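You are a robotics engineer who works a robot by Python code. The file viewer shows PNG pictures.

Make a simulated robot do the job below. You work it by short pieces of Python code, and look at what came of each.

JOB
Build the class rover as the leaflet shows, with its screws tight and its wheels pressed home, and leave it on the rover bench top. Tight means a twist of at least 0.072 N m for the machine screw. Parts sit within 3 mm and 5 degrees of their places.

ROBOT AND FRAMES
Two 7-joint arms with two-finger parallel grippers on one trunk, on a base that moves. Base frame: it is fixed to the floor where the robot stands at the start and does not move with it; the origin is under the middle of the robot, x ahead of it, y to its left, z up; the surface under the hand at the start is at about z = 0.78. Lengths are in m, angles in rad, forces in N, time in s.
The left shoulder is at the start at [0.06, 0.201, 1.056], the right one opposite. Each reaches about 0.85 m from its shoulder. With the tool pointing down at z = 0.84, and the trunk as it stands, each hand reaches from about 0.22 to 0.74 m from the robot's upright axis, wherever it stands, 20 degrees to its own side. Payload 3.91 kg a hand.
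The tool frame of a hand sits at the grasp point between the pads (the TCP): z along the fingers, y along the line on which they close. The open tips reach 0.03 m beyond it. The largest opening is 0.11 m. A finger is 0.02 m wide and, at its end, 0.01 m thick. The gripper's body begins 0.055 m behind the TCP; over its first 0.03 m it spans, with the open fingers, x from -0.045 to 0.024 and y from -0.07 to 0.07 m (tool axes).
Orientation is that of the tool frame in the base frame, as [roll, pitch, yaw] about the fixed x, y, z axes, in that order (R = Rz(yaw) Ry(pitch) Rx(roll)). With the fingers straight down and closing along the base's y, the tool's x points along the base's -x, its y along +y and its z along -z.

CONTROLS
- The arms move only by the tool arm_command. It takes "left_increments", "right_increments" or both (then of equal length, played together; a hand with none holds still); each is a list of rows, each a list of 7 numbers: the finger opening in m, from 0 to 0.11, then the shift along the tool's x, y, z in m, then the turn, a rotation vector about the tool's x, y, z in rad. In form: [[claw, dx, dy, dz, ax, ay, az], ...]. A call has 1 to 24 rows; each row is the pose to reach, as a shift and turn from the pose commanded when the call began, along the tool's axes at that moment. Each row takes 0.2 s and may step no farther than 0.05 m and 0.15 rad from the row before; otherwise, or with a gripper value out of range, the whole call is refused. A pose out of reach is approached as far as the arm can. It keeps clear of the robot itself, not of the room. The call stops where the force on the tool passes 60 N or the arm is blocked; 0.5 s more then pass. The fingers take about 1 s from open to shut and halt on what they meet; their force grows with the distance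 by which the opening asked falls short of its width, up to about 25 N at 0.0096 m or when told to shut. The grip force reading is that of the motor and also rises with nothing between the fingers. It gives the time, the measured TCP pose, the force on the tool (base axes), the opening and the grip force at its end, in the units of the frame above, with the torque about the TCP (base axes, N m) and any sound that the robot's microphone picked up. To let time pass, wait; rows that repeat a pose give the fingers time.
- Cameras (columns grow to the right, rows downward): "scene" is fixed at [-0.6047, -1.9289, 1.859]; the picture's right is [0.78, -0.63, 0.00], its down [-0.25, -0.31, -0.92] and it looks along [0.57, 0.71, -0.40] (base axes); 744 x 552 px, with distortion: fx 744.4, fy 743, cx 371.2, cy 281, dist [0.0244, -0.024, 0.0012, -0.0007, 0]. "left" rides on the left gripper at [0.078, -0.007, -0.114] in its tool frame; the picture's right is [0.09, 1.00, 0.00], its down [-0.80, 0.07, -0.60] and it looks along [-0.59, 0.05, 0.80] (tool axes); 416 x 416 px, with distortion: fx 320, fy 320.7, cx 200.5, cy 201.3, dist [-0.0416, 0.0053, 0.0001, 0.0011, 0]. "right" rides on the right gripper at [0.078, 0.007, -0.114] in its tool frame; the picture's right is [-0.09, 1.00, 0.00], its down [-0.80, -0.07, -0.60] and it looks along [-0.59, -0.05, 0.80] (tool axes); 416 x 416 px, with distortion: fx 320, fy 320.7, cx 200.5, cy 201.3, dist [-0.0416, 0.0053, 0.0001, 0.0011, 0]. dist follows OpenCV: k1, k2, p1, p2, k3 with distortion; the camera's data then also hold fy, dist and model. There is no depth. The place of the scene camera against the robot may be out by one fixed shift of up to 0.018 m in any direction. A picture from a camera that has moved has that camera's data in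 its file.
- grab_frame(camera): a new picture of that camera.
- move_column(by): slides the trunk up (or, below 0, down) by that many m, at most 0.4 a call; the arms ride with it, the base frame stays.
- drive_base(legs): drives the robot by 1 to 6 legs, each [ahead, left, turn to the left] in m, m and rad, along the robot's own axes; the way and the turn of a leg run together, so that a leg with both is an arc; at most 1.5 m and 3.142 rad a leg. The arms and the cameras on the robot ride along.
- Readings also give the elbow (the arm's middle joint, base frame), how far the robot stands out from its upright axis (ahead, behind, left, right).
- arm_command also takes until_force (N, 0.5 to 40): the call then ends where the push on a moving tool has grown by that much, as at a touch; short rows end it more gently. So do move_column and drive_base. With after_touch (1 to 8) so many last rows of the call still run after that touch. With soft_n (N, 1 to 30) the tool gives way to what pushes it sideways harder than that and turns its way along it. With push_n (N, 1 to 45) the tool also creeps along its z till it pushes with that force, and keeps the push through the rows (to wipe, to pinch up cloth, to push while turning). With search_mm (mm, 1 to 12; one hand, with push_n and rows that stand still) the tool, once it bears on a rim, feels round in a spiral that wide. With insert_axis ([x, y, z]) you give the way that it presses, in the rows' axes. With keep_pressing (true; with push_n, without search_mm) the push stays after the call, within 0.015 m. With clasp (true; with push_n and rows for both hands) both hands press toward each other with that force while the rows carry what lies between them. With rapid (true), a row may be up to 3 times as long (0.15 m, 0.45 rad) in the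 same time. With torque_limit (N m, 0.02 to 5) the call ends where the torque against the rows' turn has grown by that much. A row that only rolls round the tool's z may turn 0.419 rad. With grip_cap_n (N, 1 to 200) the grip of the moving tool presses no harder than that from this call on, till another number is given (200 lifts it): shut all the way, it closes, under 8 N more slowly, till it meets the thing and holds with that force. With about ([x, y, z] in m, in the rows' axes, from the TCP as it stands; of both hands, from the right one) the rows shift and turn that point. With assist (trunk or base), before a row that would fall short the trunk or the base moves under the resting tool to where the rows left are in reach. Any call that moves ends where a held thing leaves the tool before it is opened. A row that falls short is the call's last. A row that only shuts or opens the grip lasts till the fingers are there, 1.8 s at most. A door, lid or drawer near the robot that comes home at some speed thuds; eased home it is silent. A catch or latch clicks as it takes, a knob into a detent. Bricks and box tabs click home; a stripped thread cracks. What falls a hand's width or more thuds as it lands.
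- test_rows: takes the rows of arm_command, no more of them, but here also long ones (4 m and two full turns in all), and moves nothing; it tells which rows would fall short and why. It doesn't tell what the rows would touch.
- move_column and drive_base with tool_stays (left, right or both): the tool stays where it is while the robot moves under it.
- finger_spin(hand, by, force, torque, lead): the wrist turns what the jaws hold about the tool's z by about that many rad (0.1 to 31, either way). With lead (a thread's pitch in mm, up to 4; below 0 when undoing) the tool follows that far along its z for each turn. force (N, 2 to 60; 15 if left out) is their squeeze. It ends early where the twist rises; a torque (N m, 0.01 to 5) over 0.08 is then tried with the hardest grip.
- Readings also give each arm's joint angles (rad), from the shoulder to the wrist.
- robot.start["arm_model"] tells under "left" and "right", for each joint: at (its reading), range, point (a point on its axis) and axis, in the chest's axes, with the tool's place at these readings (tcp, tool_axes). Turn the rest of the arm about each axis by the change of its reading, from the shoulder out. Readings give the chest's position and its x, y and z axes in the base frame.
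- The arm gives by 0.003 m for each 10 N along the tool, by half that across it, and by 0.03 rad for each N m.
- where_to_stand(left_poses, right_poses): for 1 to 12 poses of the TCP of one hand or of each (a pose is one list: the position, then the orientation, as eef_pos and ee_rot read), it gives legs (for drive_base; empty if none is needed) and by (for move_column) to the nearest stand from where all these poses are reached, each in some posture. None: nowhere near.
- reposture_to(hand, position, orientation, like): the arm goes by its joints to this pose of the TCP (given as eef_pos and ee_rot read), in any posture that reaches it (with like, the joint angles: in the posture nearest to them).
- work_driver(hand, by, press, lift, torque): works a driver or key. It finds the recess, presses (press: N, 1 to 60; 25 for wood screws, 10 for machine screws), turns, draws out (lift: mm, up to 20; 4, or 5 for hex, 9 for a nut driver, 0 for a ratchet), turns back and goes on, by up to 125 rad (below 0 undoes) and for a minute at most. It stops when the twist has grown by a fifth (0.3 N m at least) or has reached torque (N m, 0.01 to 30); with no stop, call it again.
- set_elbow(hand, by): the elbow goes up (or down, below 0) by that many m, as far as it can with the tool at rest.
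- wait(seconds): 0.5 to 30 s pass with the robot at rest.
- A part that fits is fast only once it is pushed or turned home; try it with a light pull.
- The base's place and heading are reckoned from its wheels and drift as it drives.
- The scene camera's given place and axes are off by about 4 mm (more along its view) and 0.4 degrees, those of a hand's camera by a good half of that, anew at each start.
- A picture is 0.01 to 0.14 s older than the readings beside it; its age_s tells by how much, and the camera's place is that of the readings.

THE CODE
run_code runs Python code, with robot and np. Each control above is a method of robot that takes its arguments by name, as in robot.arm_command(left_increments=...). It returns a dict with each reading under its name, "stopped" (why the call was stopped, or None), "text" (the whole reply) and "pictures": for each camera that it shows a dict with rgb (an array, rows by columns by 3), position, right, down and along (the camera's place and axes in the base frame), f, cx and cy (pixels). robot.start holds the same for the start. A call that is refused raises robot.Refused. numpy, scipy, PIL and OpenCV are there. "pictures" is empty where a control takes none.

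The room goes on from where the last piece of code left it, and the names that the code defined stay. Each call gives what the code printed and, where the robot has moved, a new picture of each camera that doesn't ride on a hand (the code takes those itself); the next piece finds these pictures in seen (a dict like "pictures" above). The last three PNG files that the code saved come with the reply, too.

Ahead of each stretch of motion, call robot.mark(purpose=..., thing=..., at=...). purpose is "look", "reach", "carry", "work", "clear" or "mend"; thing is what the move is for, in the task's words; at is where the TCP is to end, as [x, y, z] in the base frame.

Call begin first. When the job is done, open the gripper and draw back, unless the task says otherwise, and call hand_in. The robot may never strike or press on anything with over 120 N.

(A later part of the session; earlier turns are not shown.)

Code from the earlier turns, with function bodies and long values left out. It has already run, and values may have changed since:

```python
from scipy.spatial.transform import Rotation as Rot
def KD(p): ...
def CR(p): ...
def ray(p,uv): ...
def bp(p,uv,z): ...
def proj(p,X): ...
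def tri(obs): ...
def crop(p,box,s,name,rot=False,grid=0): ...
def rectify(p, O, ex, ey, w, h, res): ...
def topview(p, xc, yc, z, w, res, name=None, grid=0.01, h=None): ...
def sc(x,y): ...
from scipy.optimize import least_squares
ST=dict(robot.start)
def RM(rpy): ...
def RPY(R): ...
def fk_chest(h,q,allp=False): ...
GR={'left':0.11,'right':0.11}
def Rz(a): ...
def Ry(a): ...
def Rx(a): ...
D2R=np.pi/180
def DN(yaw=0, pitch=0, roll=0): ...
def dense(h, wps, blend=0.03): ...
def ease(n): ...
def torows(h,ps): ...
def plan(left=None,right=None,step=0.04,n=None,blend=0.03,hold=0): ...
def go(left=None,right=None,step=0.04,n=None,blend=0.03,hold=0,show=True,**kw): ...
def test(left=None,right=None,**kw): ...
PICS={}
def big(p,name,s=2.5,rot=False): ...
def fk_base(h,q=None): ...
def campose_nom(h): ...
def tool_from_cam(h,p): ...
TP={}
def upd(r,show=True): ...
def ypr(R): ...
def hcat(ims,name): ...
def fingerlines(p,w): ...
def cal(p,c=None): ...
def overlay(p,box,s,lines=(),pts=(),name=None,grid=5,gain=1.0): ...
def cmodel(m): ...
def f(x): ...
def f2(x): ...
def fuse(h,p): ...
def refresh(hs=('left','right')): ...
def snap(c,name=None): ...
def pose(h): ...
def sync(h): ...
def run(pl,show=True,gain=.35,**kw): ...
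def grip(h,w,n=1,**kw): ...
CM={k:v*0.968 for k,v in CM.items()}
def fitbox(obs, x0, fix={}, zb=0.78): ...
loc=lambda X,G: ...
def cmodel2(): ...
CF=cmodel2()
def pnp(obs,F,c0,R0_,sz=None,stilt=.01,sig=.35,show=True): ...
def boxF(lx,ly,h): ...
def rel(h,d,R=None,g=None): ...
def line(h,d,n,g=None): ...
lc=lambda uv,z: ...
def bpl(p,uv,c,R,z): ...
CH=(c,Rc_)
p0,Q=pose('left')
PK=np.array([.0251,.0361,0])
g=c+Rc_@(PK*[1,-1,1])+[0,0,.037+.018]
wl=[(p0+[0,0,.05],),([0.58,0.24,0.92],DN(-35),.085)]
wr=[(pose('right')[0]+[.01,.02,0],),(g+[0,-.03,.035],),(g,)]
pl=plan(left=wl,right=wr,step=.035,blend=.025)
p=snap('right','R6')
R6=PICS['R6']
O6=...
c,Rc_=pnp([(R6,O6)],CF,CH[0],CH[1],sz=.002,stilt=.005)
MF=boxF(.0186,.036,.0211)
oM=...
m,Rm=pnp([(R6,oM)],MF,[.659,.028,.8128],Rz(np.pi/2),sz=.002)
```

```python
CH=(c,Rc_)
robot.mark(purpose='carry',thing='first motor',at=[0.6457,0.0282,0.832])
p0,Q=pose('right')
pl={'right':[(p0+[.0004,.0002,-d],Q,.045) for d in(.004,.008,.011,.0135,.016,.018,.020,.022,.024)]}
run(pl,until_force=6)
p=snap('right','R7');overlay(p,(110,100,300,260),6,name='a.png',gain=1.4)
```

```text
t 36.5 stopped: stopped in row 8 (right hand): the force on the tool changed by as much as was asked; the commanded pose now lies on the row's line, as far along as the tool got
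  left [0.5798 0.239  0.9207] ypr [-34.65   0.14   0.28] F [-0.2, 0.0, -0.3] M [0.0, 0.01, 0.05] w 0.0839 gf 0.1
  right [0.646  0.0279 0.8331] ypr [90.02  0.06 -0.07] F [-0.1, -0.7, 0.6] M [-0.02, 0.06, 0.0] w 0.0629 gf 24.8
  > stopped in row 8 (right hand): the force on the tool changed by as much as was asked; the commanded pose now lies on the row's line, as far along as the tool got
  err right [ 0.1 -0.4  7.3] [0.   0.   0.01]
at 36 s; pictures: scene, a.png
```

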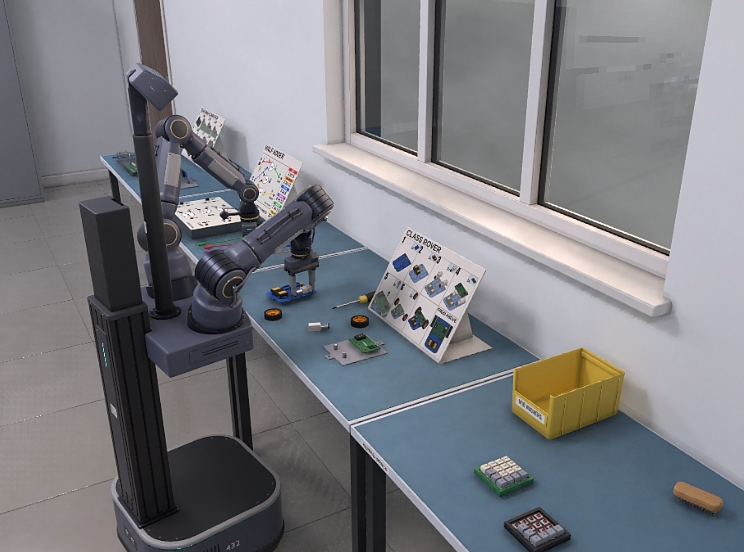

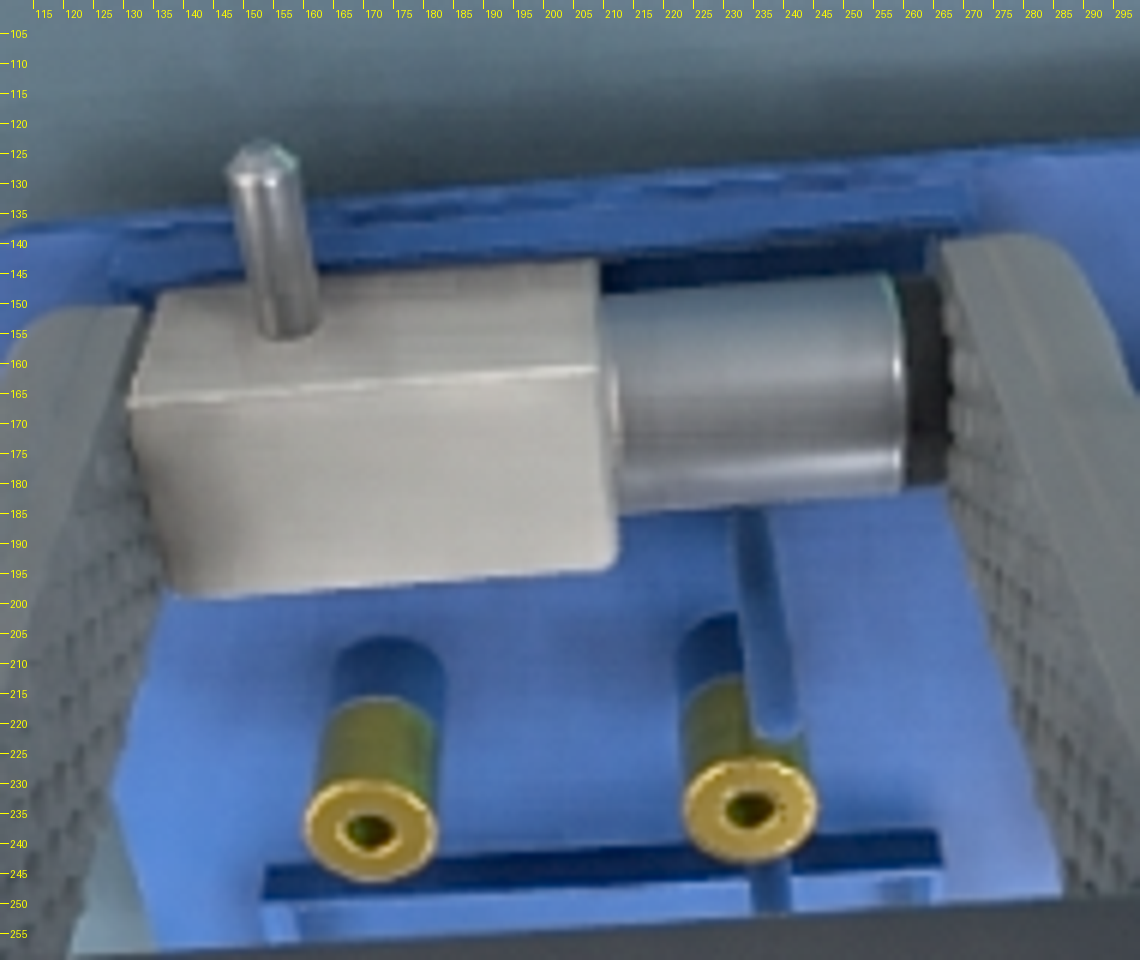

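```python
robot.mark(purpose='work',thing='first motor',at=[0.646,0.028,0.832])
zc=TP['right'][0][2]
run(line('right',[0,0,0],6),push_n=12)
p=snap('right','R8');overlay(p,(110,100,300,260),6,name='a.png',gain=1.4)
```

```text
t 37.8 stopped: None
  left [0.5797 0.2387 0.9207] ypr [-34.65   0.14   0.29] F [0.8, -0.3, 0.9] M [-0.02, 0.0, 0.01] w 0.0839 gf 0.1
  right [0.6457 0.028  0.8333] ypr [90.06  0.16 -0.1 ] F [-0.8, -3.7, 11.8] M [0.04, 0.1, 0.06] w 0.0629 gf 24.8
  err right [-0.3  0.1  0.2] [ 0.1  -0.03  0.04]
at 38 s; pictures: scene, a.png
```

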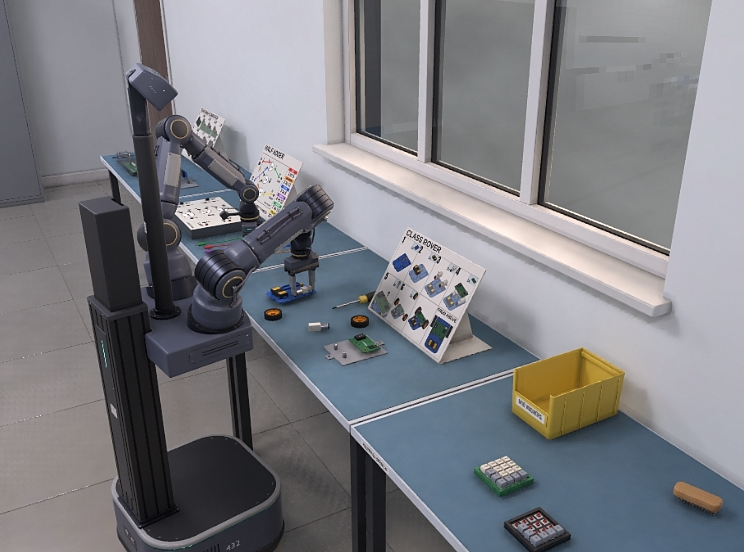

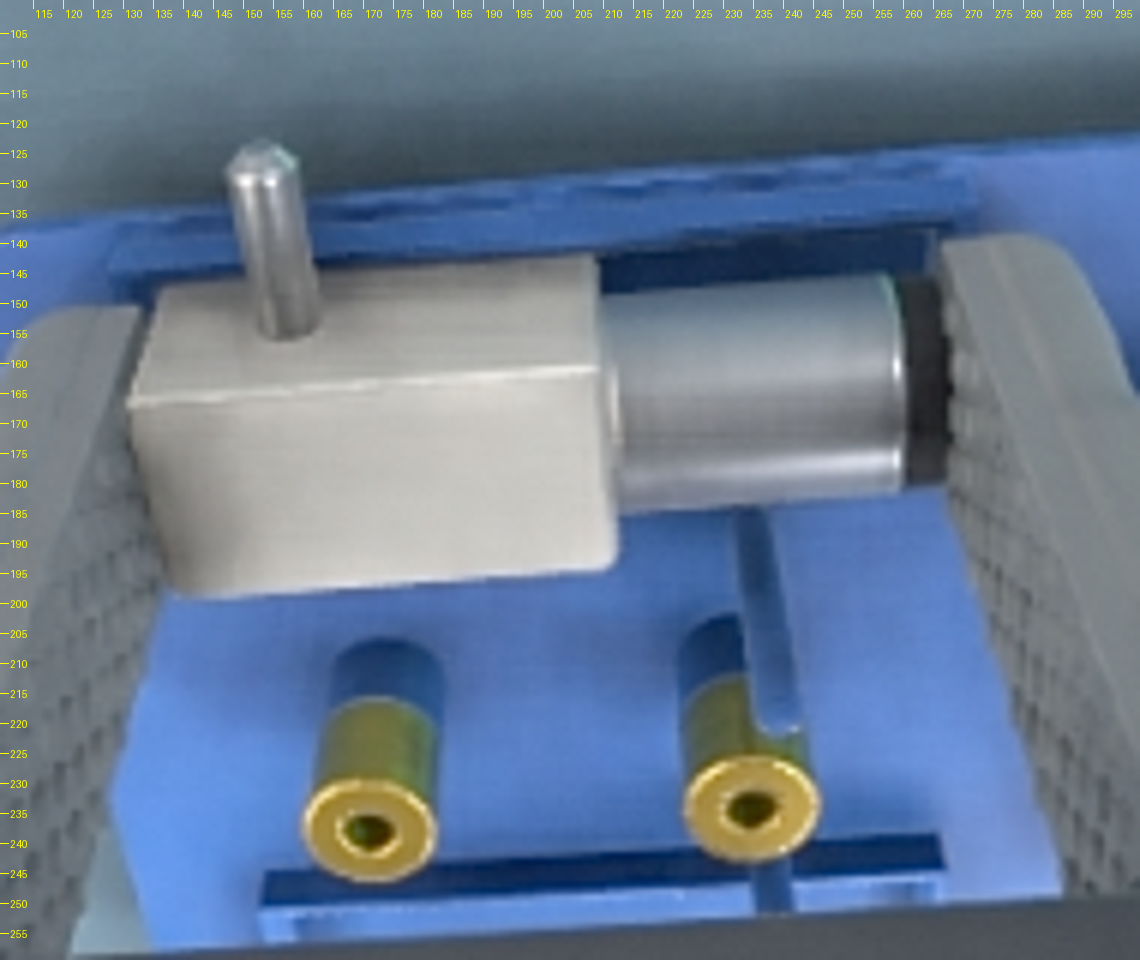

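```python
R8=PICS['R8']
CF['xoLb']=np.array([.0604,.0239,0]);CF['xoLt']=np.array([.0604,.0239,CM['hw']]);CF['xoRt']=np.array([.0604,-.0482,CM['hw']])
c8,Rc8=pnp([(R8,dict(post1=(234.6,234.2),post2=(171.2,237.8),pbiL=(265.7,237.7),ptiL=(266.8,243.9),pintR=(238.8,219.5),xoLb=(153.7,244.4),xoLt=(152.3,250.6),ptoR=(273,134)))],CF,CH[0],CH[1],sz=.002,stilt=.005)
m8,Rm8=pnp([(R8,oM)],MF,[.659,.028,.796],Rz(np.pi/2),sz=.002)
print((m8-c8)@Rc8*1000)
R5=PICS['R5']
overlay(R5,(180,12,305,118),10,name='a.png')
overlay(R5,(0,165,110,205),12,name='b.png')
```

```text
pos [0.6206 0.0658 0.7952] rot [ 0.69  0.82 -0.17] rms px 0.49 sd mm [0.07 0.28 0.31]
pos [0.6592 0.03   0.7951] rot [-0.75 -0.33 89.64] rms px 0.36 sd mm [0.14 0.27 0.43]
[ 38.7377 -35.6366   0.9245]
at 38 s; pictures: a.png, b.png
```

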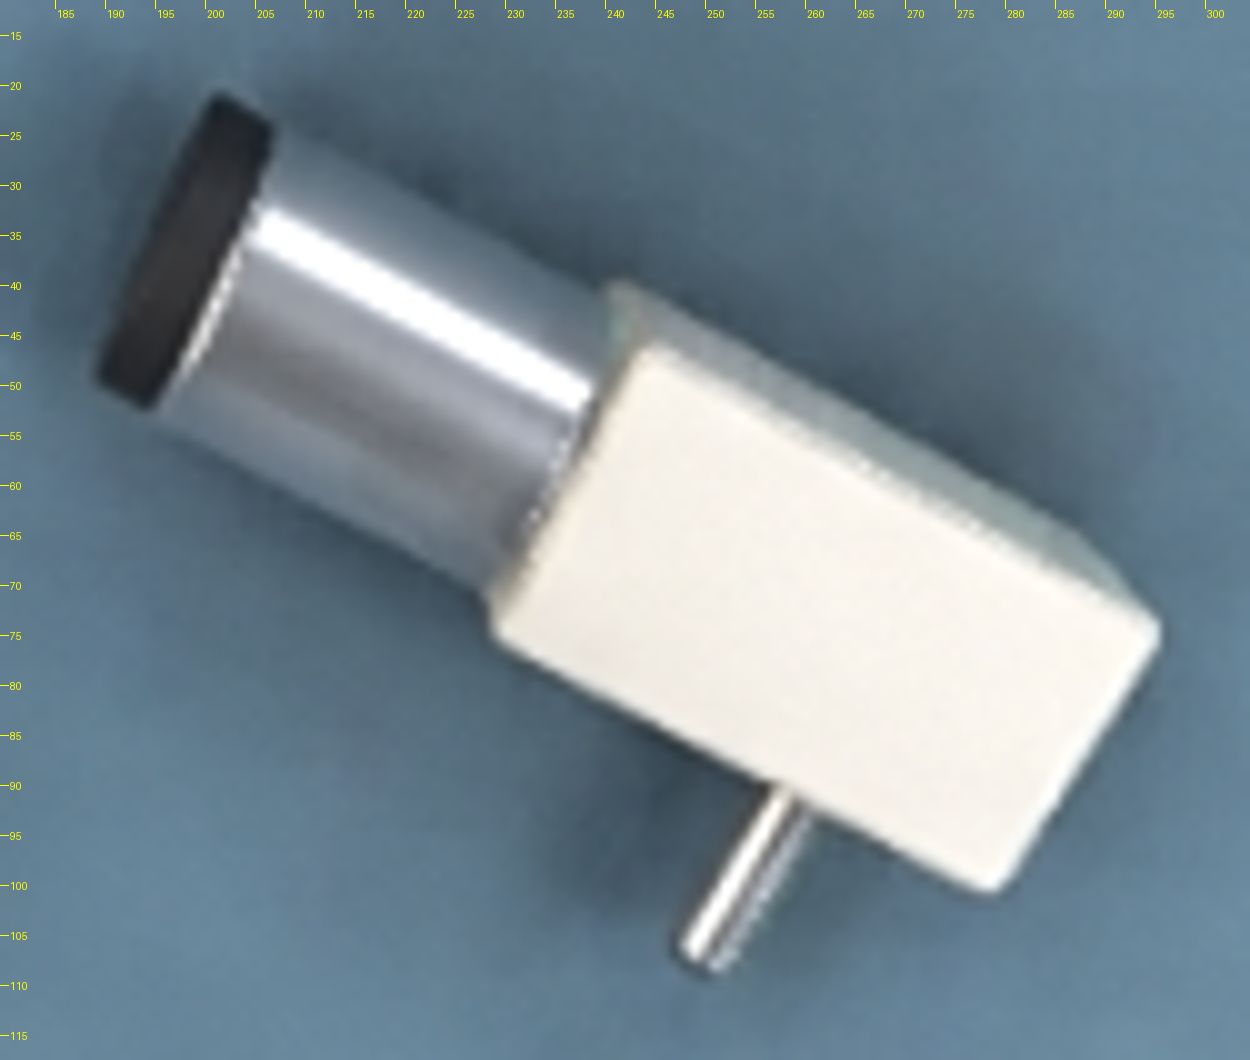

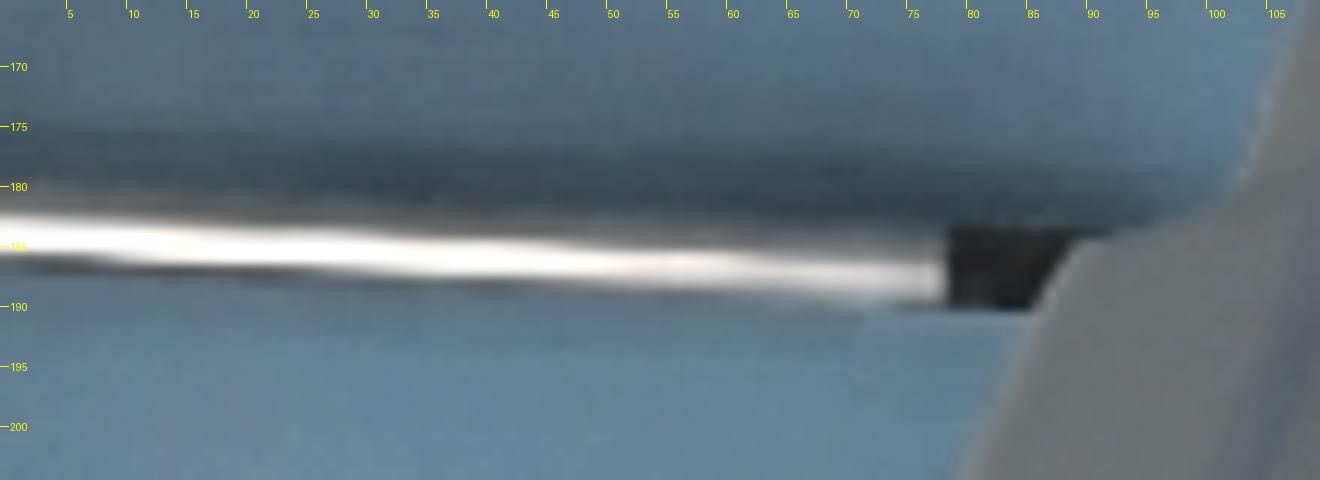

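```python
CH=(np.array([.6204,.0662,.7952]),Rot.from_euler('xyz',[.2,.9,-.3],degrees=True).as_matrix())
m1,Rm1=pnp([(R5,{(1,1,1):(243.7,45.3),(1,-1,1):(296.3,74),(-1,-1,1):(279,101.5),(-1,1,1):(228,75),(1,1,0):(241,38.8)})],MF,[.545,-.2,.780],Rz(-123*D2R),sz=.0005,stilt=.002)
ym=Rot.from_matrix(Rm1).as_euler('xyz',degrees=True)[2]+90
gm=m1+Rm1@[0,.011,0]; gm[2]=.8165; print(gm,ym)
def seqtest(h,wps):
    p,R=pose(h);rows=[];ps=[]
    at,L=dense(h,wps,0.0); n=24
    ps=[at(L*(i+1)/n) for i in range(n)]
    print(h,robot.test_rows(**{h+'_increments':torows(h,ps)})['text'])
def RR(x,y): 
    x=np.array(x,float);y=np.array(y,float);return np.array([x,y,np.cross(x,y)]).T
RmH=RR([-1,0,0],[0,0,-1]); HM=np.array([.57,.03,.98])
A_r=np.array([[0,-1,0],[-1,0,0],[0,0,-1.]]).T; A_l=np.diag([-1.,-1,1])
Rr_=RmH@A_r; Rl_=RmH@A_l; print(Rr_.T,Rl_.T)
seqtest('right',[(gm+[0,0,.05],DN(ym)),(gm,),(gm+[0,0,.08],),(HM+[0,-.027,0],Rr_),(HM+[0,-.1,0],),([.59,-.38,.88],DN(-10))])
seqtest('left',[(HM+[0,.09,0],Rl_),(HM+[0,.027,0],),(HM+[0,.09,0],),([.645,.102,.88],DN(-90)),([.645,.102,.83],)])
```

```text
pos [ 0.5411 -0.1925  0.7797] rot [  -0.04    0.   -120.87] rms px 0.3 sd mm [0.12 0.15 0.44]
[ 0.5506 -0.1981  0.8165] -30.86996358179698
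[[0. 0. 1.]
 [1. 0. 0.]
 [0. 1. 0.]] [[ 1.  0.  0.]
 [ 0.  0.  1.]
 [ 0. -1.  0.]]
right every row is in reach
left left hand would fall short: row 23, 24 (row 23: the arm would meet the other arm; short by 0.008 m and 0.14 rad; the last pose is in reach with the trunk moved by -0.2 m; with assist the robot looks for a place from which the rows are in reach)
at 38 s; pictures: scene
```

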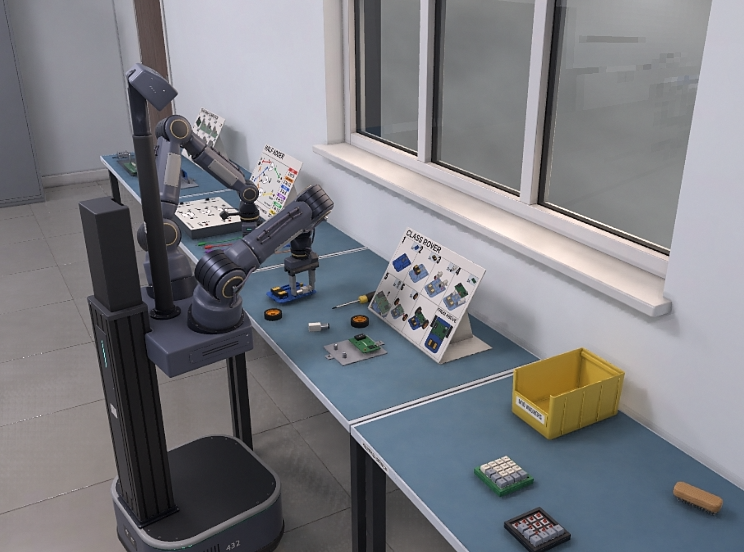

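```python
robot.mark(purpose='clear',thing='first motor',at=[0.646,0.028,0.88])
p0,Q=pose('right')
run({'right':[(p0+[0,0,.0055],Q,.045)]*2+[(p0+[0,0,.0055],Q,.073)]})
sync('right')
robot.mark(purpose='reach',thing='second motor',at=gm.tolist())
p0,Q=pose('right')
go(right=[(p0+[0,0,.055],),(gm+[0,0,.05],DN(ym),.04),(gm+[0,0,.028],)],step=.048,blend=.02)
p=snap('right','R9');big(p,'r.png',3)
overlay(p,(150,90,250,240),7,name='a.png',pts=[m1+Rm1@v for v in MF.values()])
```

```text
t 38.9 stopped: None
  left [0.5797 0.239  0.9209] ypr [-34.65   0.14   0.28] F [-0.3, 0.5, -0.3] M [0.01, 0.03, 0.01] w 0.0839 gf 0.0
  right [0.6449 0.0288 0.8339] ypr [89.84 -0.05 -0.08] F [0.3, 0.8, 1.3] M [-0.04, -0.03, 0.01] w 0.073 gf 0.1
  err right [-0.8  0.9 -4.9] [-0.21  0.03 -0.22]
t 43.5 stopped: None
  left [0.5797 0.2385 0.9209] ypr [-34.65   0.13   0.29] F [0.5, -0.5, -0.2] M [0.0, -0.04, 0.02] w 0.0839 gf 0.0
  right [ 0.5521 -0.1986  0.8448] ypr [-30.92  -0.12   0.31] F [-0.1, -0.5, 0.3] M [-0.02, 0.01, 0.02] w 0.04 gf 0.1
  err right [ 1.5 -0.5  0.3] [ 0.33 -0.05 -0.05]
at 44 s; pictures: scene, r.png, a.png
```

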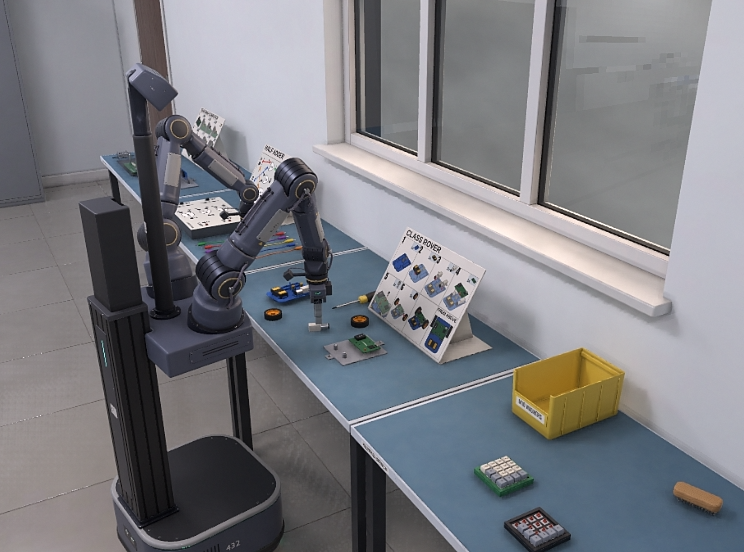

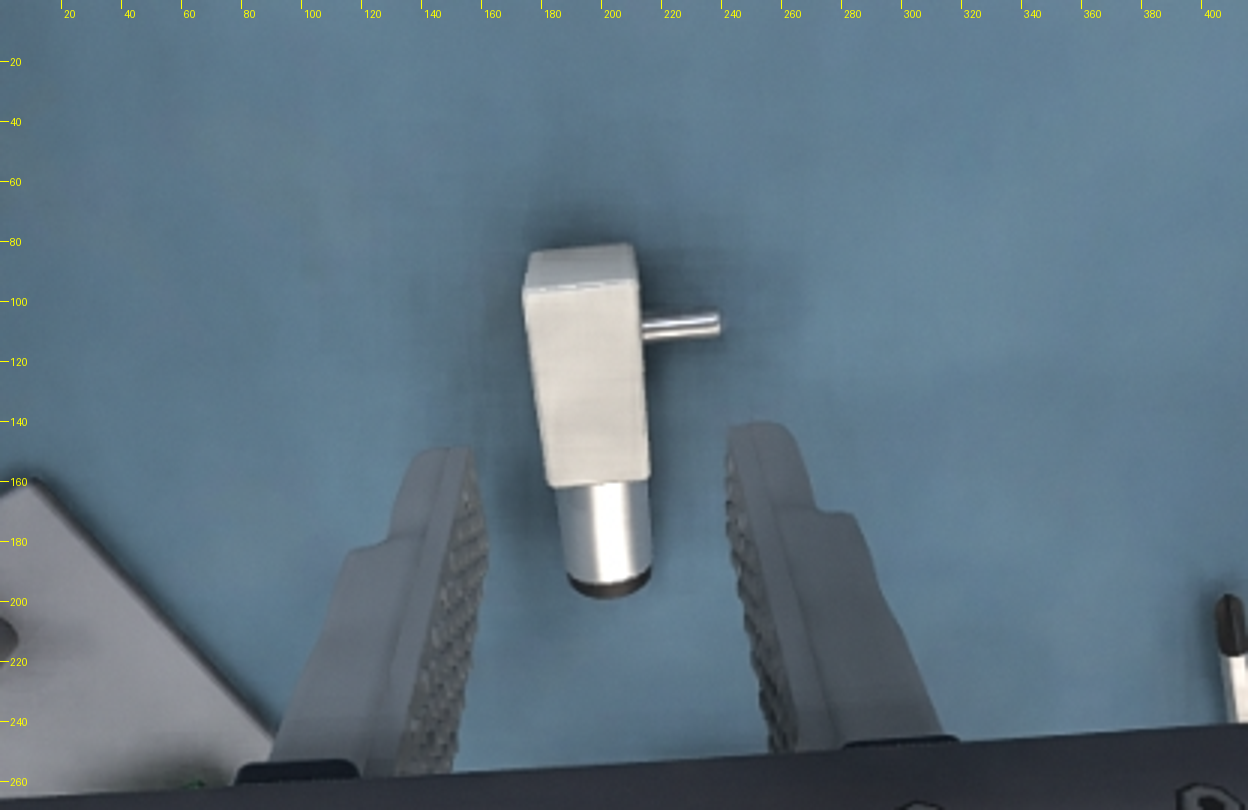

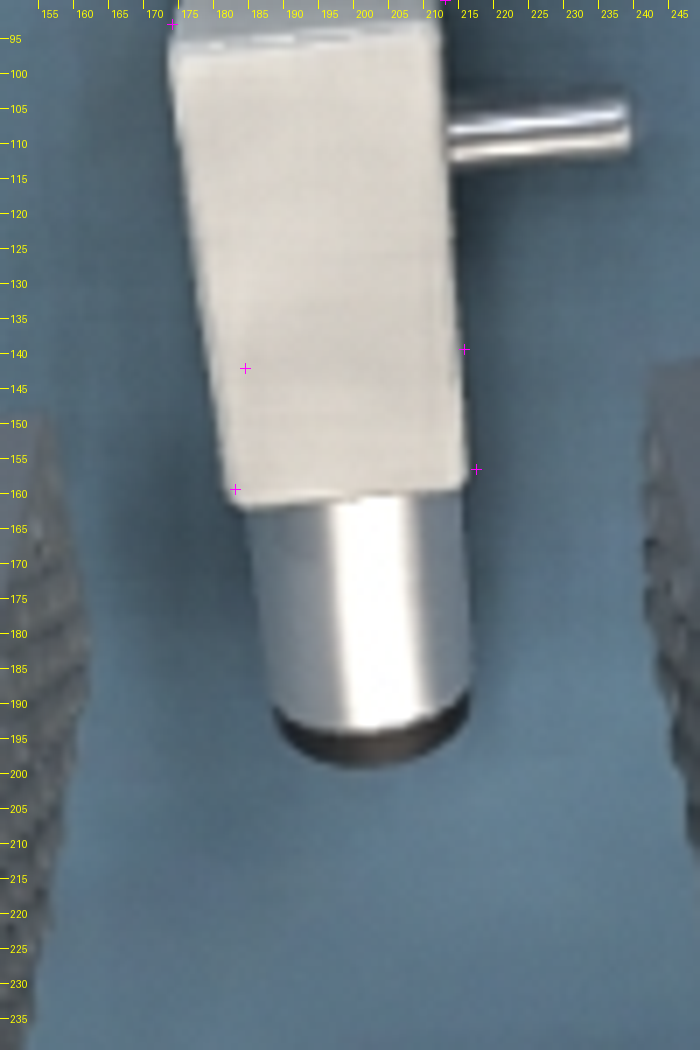

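```python
R9=PICS['R9']
m1,Rm1=pnp([(R9,{(1,-1,1):(173.5,96.3),(-1,-1,1):(212.3,92.8),(-1,1,1):(216.4,159.2),(1,1,1):(182,162.6),(1,-1,0):(176.8,83.4),(-1,-1,0):(210.6,80.2)})],MF,m1,Rm1,sz=.001,stilt=.002)
ym=Rot.from_matrix(Rm1).as_euler('xyz',degrees=True)[2]+90
gm=m1+Rm1@[0,.011,0]; gm[2]=.8172
go(right=[(gm+[0,0,.015],DN(ym)),(gm,)],step=.015,blend=.005)
grip('right',0.0)
p=snap('right','R10');overlay(p,(130,80,280,240),6,name='a.png')
```

```text
pos [ 0.5422 -0.1938  0.7798] rot [  -0.03    0.01 -121.18] rms px 0.27 sd mm [0.17 0.14 0.51]
t 44.6 stopped: None
  left [0.5797 0.2385 0.9209] ypr [-34.65   0.13   0.29] F [-0.4, 0.4, 0.0] M [0.02, 0.03, 0.0] w 0.0839 gf 0.0
  right [ 0.5532 -0.2003  0.8163] ypr [-30.82  -0.07   0.28] F [-0.3, 0.3, -0.3] M [-0.01, -0.02, 0.01] w 0.04 gf 0.1
  err right [ 1.6 -0.8 -0.9] [ 0.28 -0.08  0.36]
t 45.3 stopped: None
  left [0.5797 0.2385 0.9208] ypr [-34.65   0.13   0.29] F [0.9, -0.9, 0.4] M [0.02, -0.01, -0.02] w 0.0839 gf 0.0
  right [ 0.5535 -0.2003  0.8158] ypr [-30.79  -0.19   0.32] F [-0.1, 0.6, 0.1] M [0.01, -0.02, -0.01] w 0.0179 gf 24.6
  err right [ 1.4 -0.5 -1.1] [0.27 0.03 0.26]
at 45 s; pictures: scene, a.png
```

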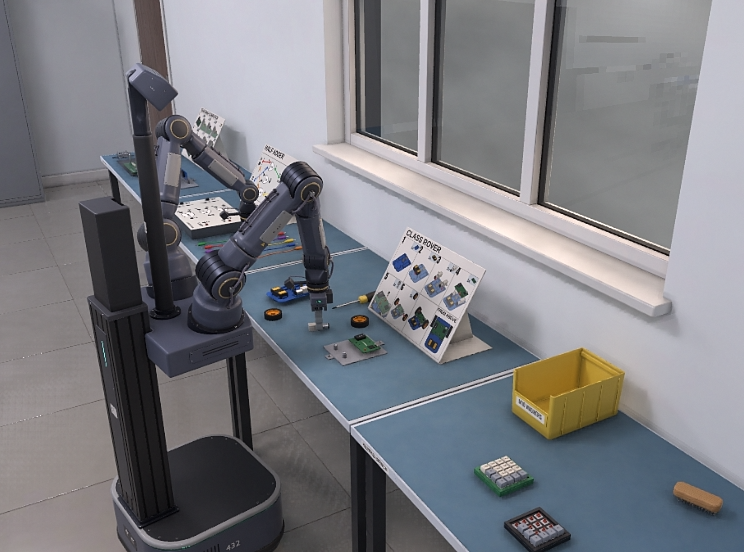

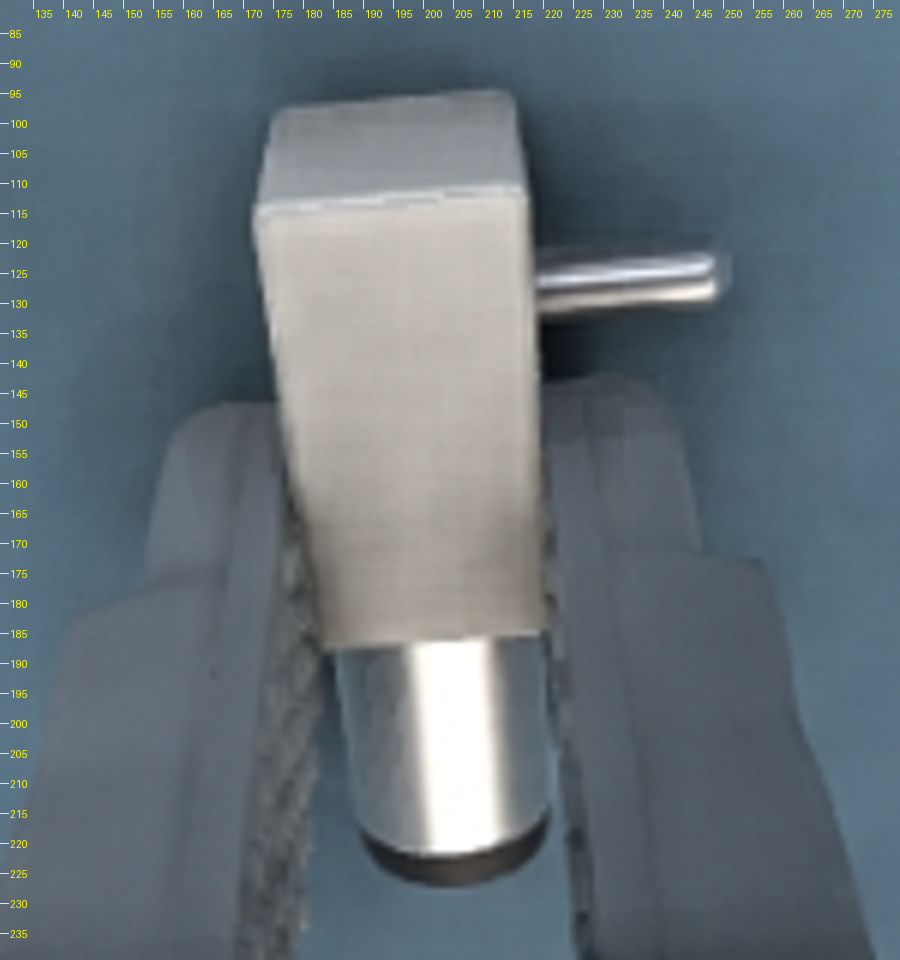

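```python
R10=PICS['R10']
m1,Rm1=pnp([(R10,{(1,-1,1):(171.8,114),(-1,-1,1):(217.8,110.6),(-1,1,1):(219.8,185.2),(1,1,1):(182.8,188.2),(1,-1,0):(175.2,97.6),(-1,-1,0):(214.8,94)})],MF,m1,Rm1,sz=.001,stilt=.003)
t,R=R10['tcp']; mc_r=R.T@(m1+Rm1@[0,.0137,.01055]-t); print(mc_r)
gr=HM-Rr_@mc_r; gl=HM-Rl_@[0,0,.0267]
robot.mark(purpose='carry',thing='second motor, to the left hand',at=gr.tolist())
p0,_=pose('right')
go(right=[(p0+[0,0,.06],),(gr,Rr_)],left=[(gl+[0,.055,0],Rl_,.085)],step=.048,blend=.03)
p=snap('left','L14');big(p,'l.png',3);p=snap('right','R11');big(p,'r.png',3)
```

```text
pos [ 0.543  -0.1938  0.7781] rot [   0.03   -0.04 -121.38] rms px 0.52 sd mm [0.16 0.13 0.4 ]
[-0.0014 -0.0001  0.0272]
t 50.2 stopped: None
  left [0.5698 0.1105 0.9814] ypr [ 88.27 -92.    89.8 ] F [0.8, -0.1, -0.8] M [0.0, -0.02, -0.03] w 0.0839 gf 0.0
  right [0.5694 0.002  0.9798] ypr [-90.07 -89.81  -0.  ] F [-0.7, 0.5, -0.4] M [-0.01, 0.01, 0.05] w 0.0179 gf 25.1
  err left [-0.2 -1.2  1.4] [-0.01 -0.2   0.27]
  err right [-0.7 -0.8 -1.6] [-0.19  0.   -0.07]
at 50 s; pictures: scene, l.png, r.png
```

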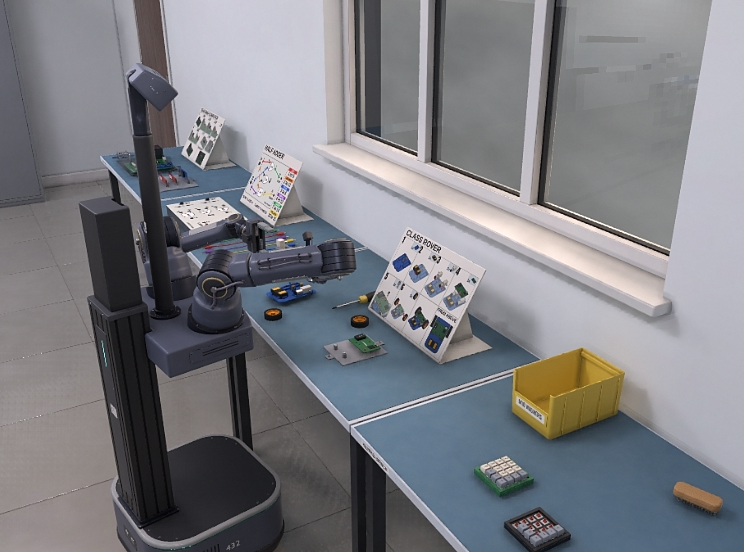

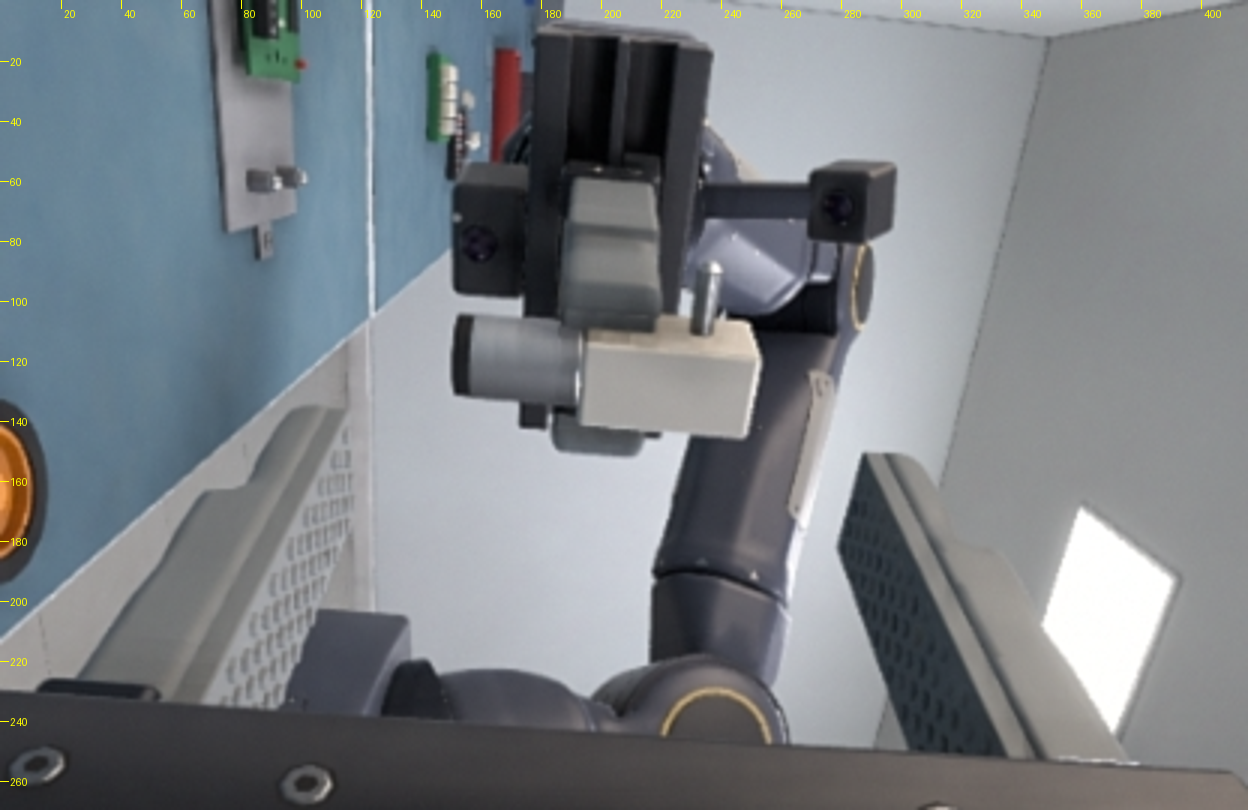

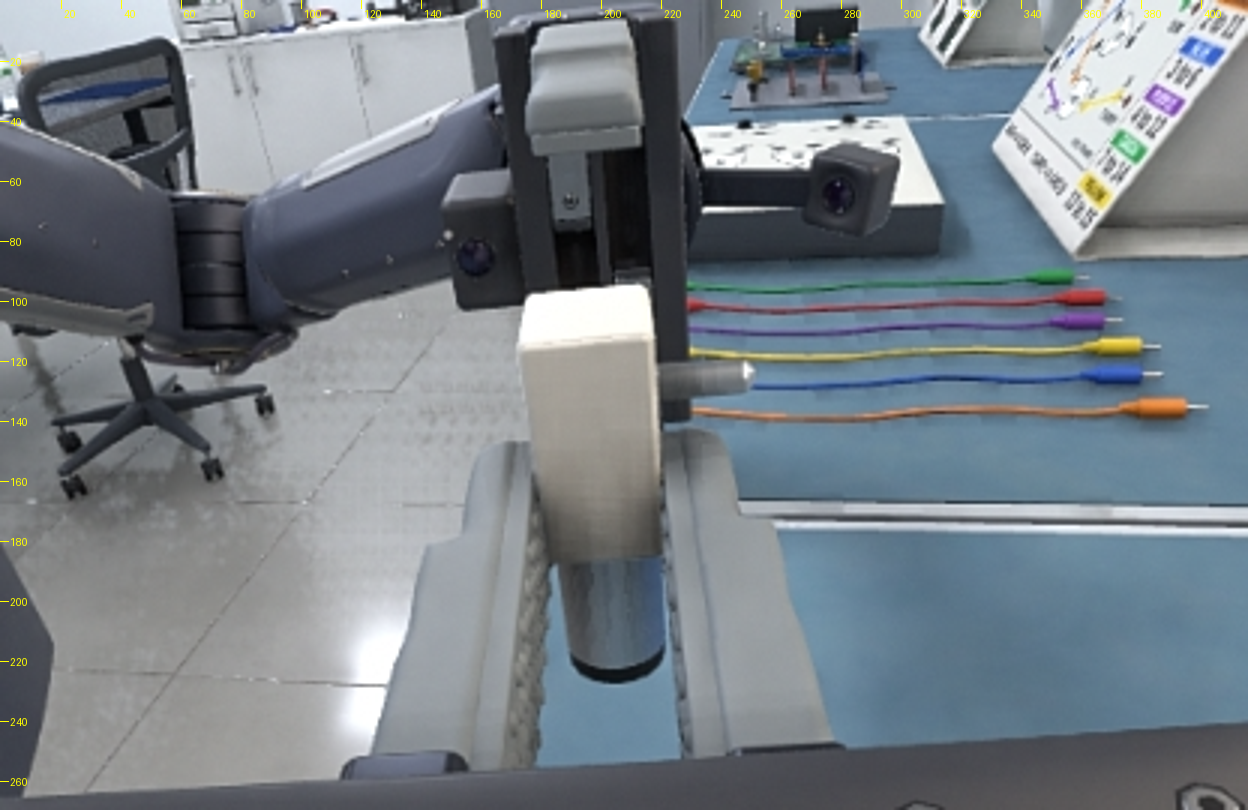

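```python
L14=PICS['L14']
t,R=TP['right']; Rm=R@A_r.T; mo=t+R@mc_r-Rm@[0,.0137,.01055]
overlay(L14,(140,80,262,155),11,name='a.png',pts=[mo+Rm@v for v in MF.values()])
print(ST['left_joint angles'],ST['right_joint angles'],ST['left_elbow'],ST['right_elbow'])
```

```text
[1.312, 1.74, 1.595, 1.97, -0.634, 0.997, -2.794] [0.764, 1.1, 0.874, 2.032, 0.78, 0.646, 0.684] [0.3215, 0.4828, 0.8936] [0.4491, -0.4506, 1.1321]
at 50 s; pictures: a.png
```

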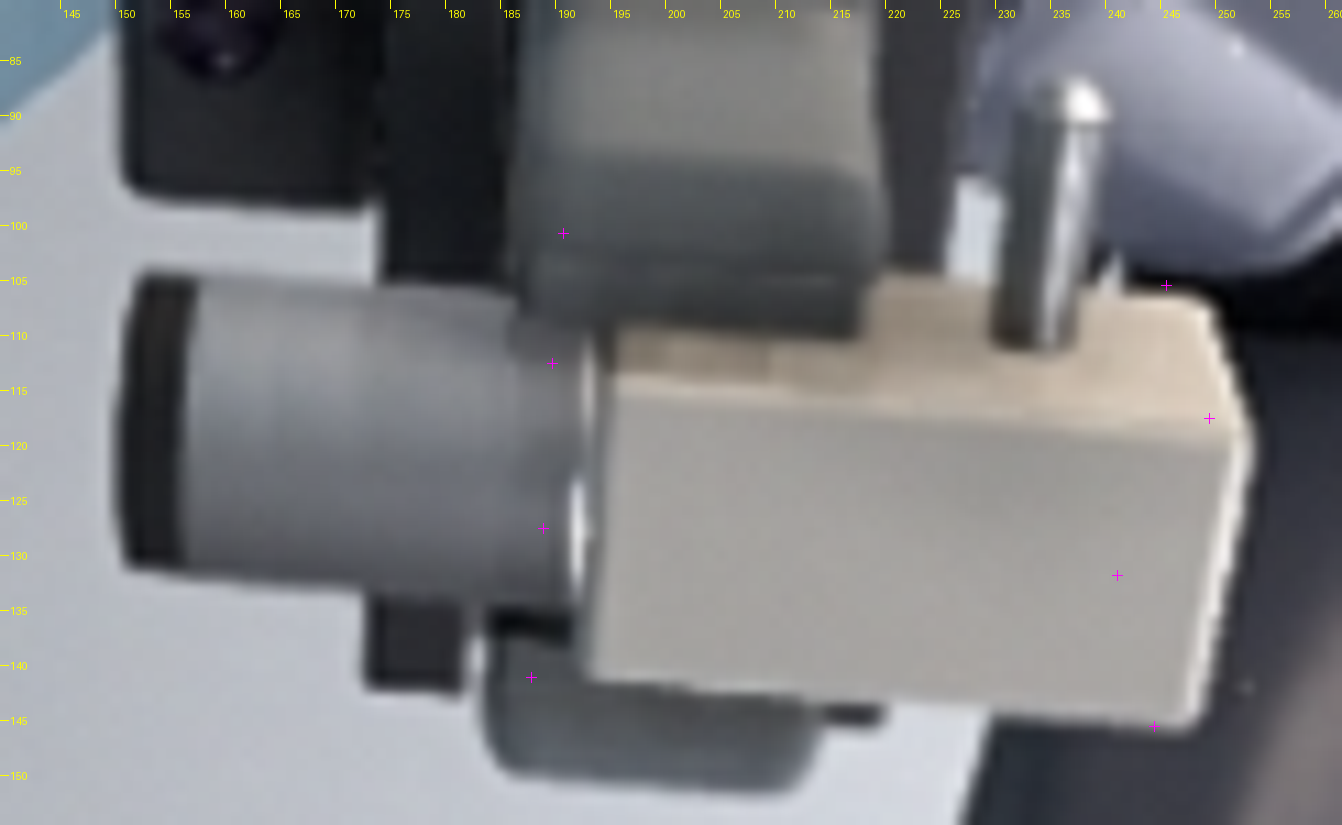

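```python
def pnp2(obs,F,c0,R0_,sp=.003,sr=.01,sig=.35):
    def f(x):
        Rr=Rot.from_rotvec(x[3:]).as_matrix()@R0_;res=[]
        for p,O in obs:
            X=np.array([F[k] for k in O])@Rr.T+x[:3]
            res+=list(((proj(p,X)-np.array(list(O.values())))/sig).ravel())
        return res+list(x[3:]/sr)+list((x[:3]-c0)/sp)
    s=least_squares(f,np.r_[c0,0,0,0],x_scale=.001)
    print('d',np.round((s.x[:3]-c0)*1000,2),'drot',np.round(s.x[3:]/D2R,2),'rms',round(np.sqrt(np.mean(s.fun**2))*sig,2))
    return s.x[:3],Rot.from_rotvec(s.x[3:]).as_matrix()@R0_
mo2,Rm2=pnp2([(L14,{(-1,-1,0):(253.5,119.3),(1,-1,0):(248.7,146.2),(1,1,0):(192,141.5),(-1,1,0):(193.8,114.5),(-1,-1,1):(249.3,106.6)})],MF,mo,Rm,sp=.002,sr=.005)
mc=mo2+Rm2@[0,.0137,.01055]; Rl=Rm@A_l
gl=mc-Rl@[0,0,.0267]+(pose('left')[0]-TP['left'][0]); print(mc,gl)
robot.mark(purpose='reach',thing='second motor',at=gl.tolist())
go(left=[(gl+[0,.03,0],Rl),(gl,)],step=.02,blend=.01)
p=snap('left','L15');big(p,'l.png',3)
```

```text
d [-0.83 -0.57  2.69] drot [-0.05  0.07  0.14] rms 0.33
[0.5685 0.0286 0.981 ] [0.5686 0.0561 0.98  ]
t 51.6 stopped: None
  left [0.569  0.0556 0.9795] ypr [100.22 -80.09  89.87] F [-0.2, -0.1, -0.7] M [-0.02, 0.0, 0.03] w 0.0839 gf 0.0
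  right [0.5696 0.0017 0.9796] ypr [-90.15 -89.73  -0.01] F [0.2, -0.8, -0.1] M [-0.03, -0.02, 0.01] w 0.0179 gf 24.9
  err left [ 0.4 -0.4 -0.5] [ 0.21 -0.13  0.39]
at 52 s; pictures: scene, l.png
```

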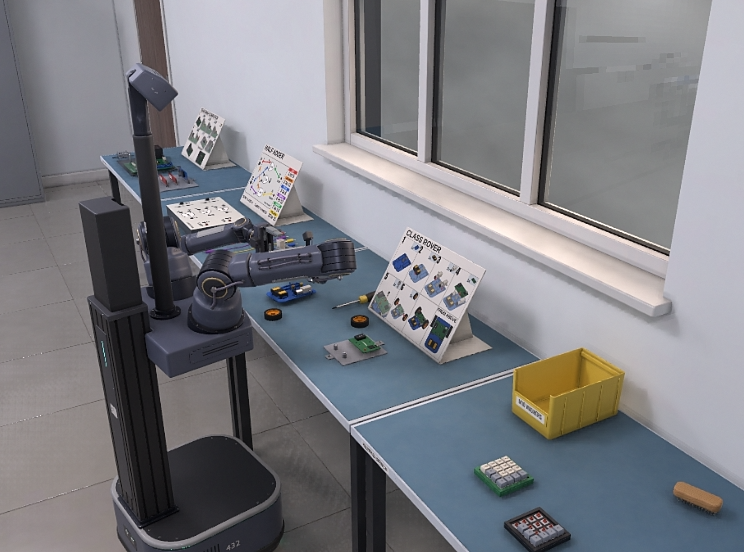

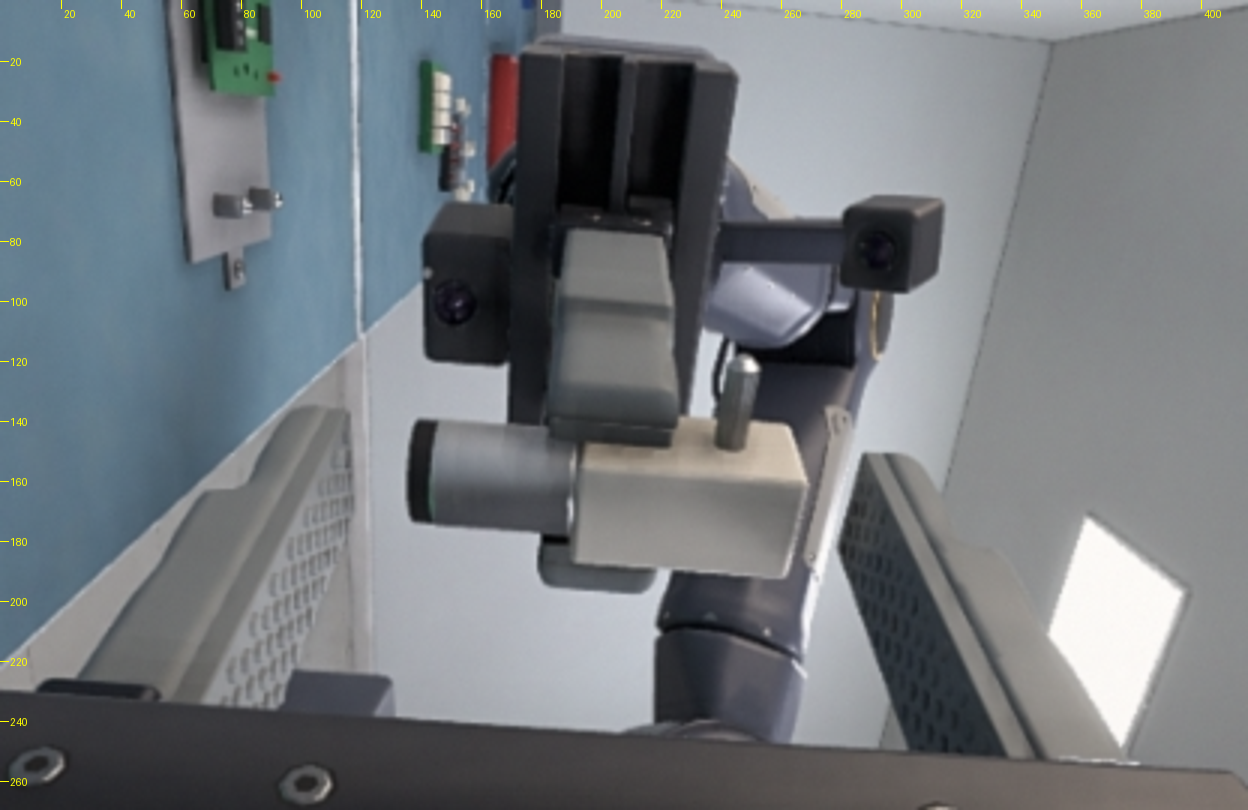

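```python
L15=PICS['L15']
overlay(L15,(125,110,280,200),9.5,name='a.png',pts=[mo2+Rm2@v for v in MF.values()])
mo3,Rm3=pnp2([(L15,{(-1,-1,0):(269.3,160),(1,-1,0):(262.3,192.5),(1,1,0):(190.2,187),(-1,1,0):(192,154.4),(-1,-1,1):(263,140.3)})],MF,mo2,Rm2,sp=.003,sr=.005)
t,R=L15['tcp'];print(R.T@(mo3+Rm3@[0,.0137,.01055]-t))
t,R=R6['tcp'];print('first motor was',R.T@(m+Rz(np.pi/2)@[0,.0137,.01055]-t))
```

```text
d [ 0.63 -1.32 -1.91] drot [-0.19  0.21  0.08] rms 0.28
[-0.0001 -0.0003  0.0284]
first motor was [-0.0019  0.0002  0.0276]
at 52 s; pictures: a.png
```

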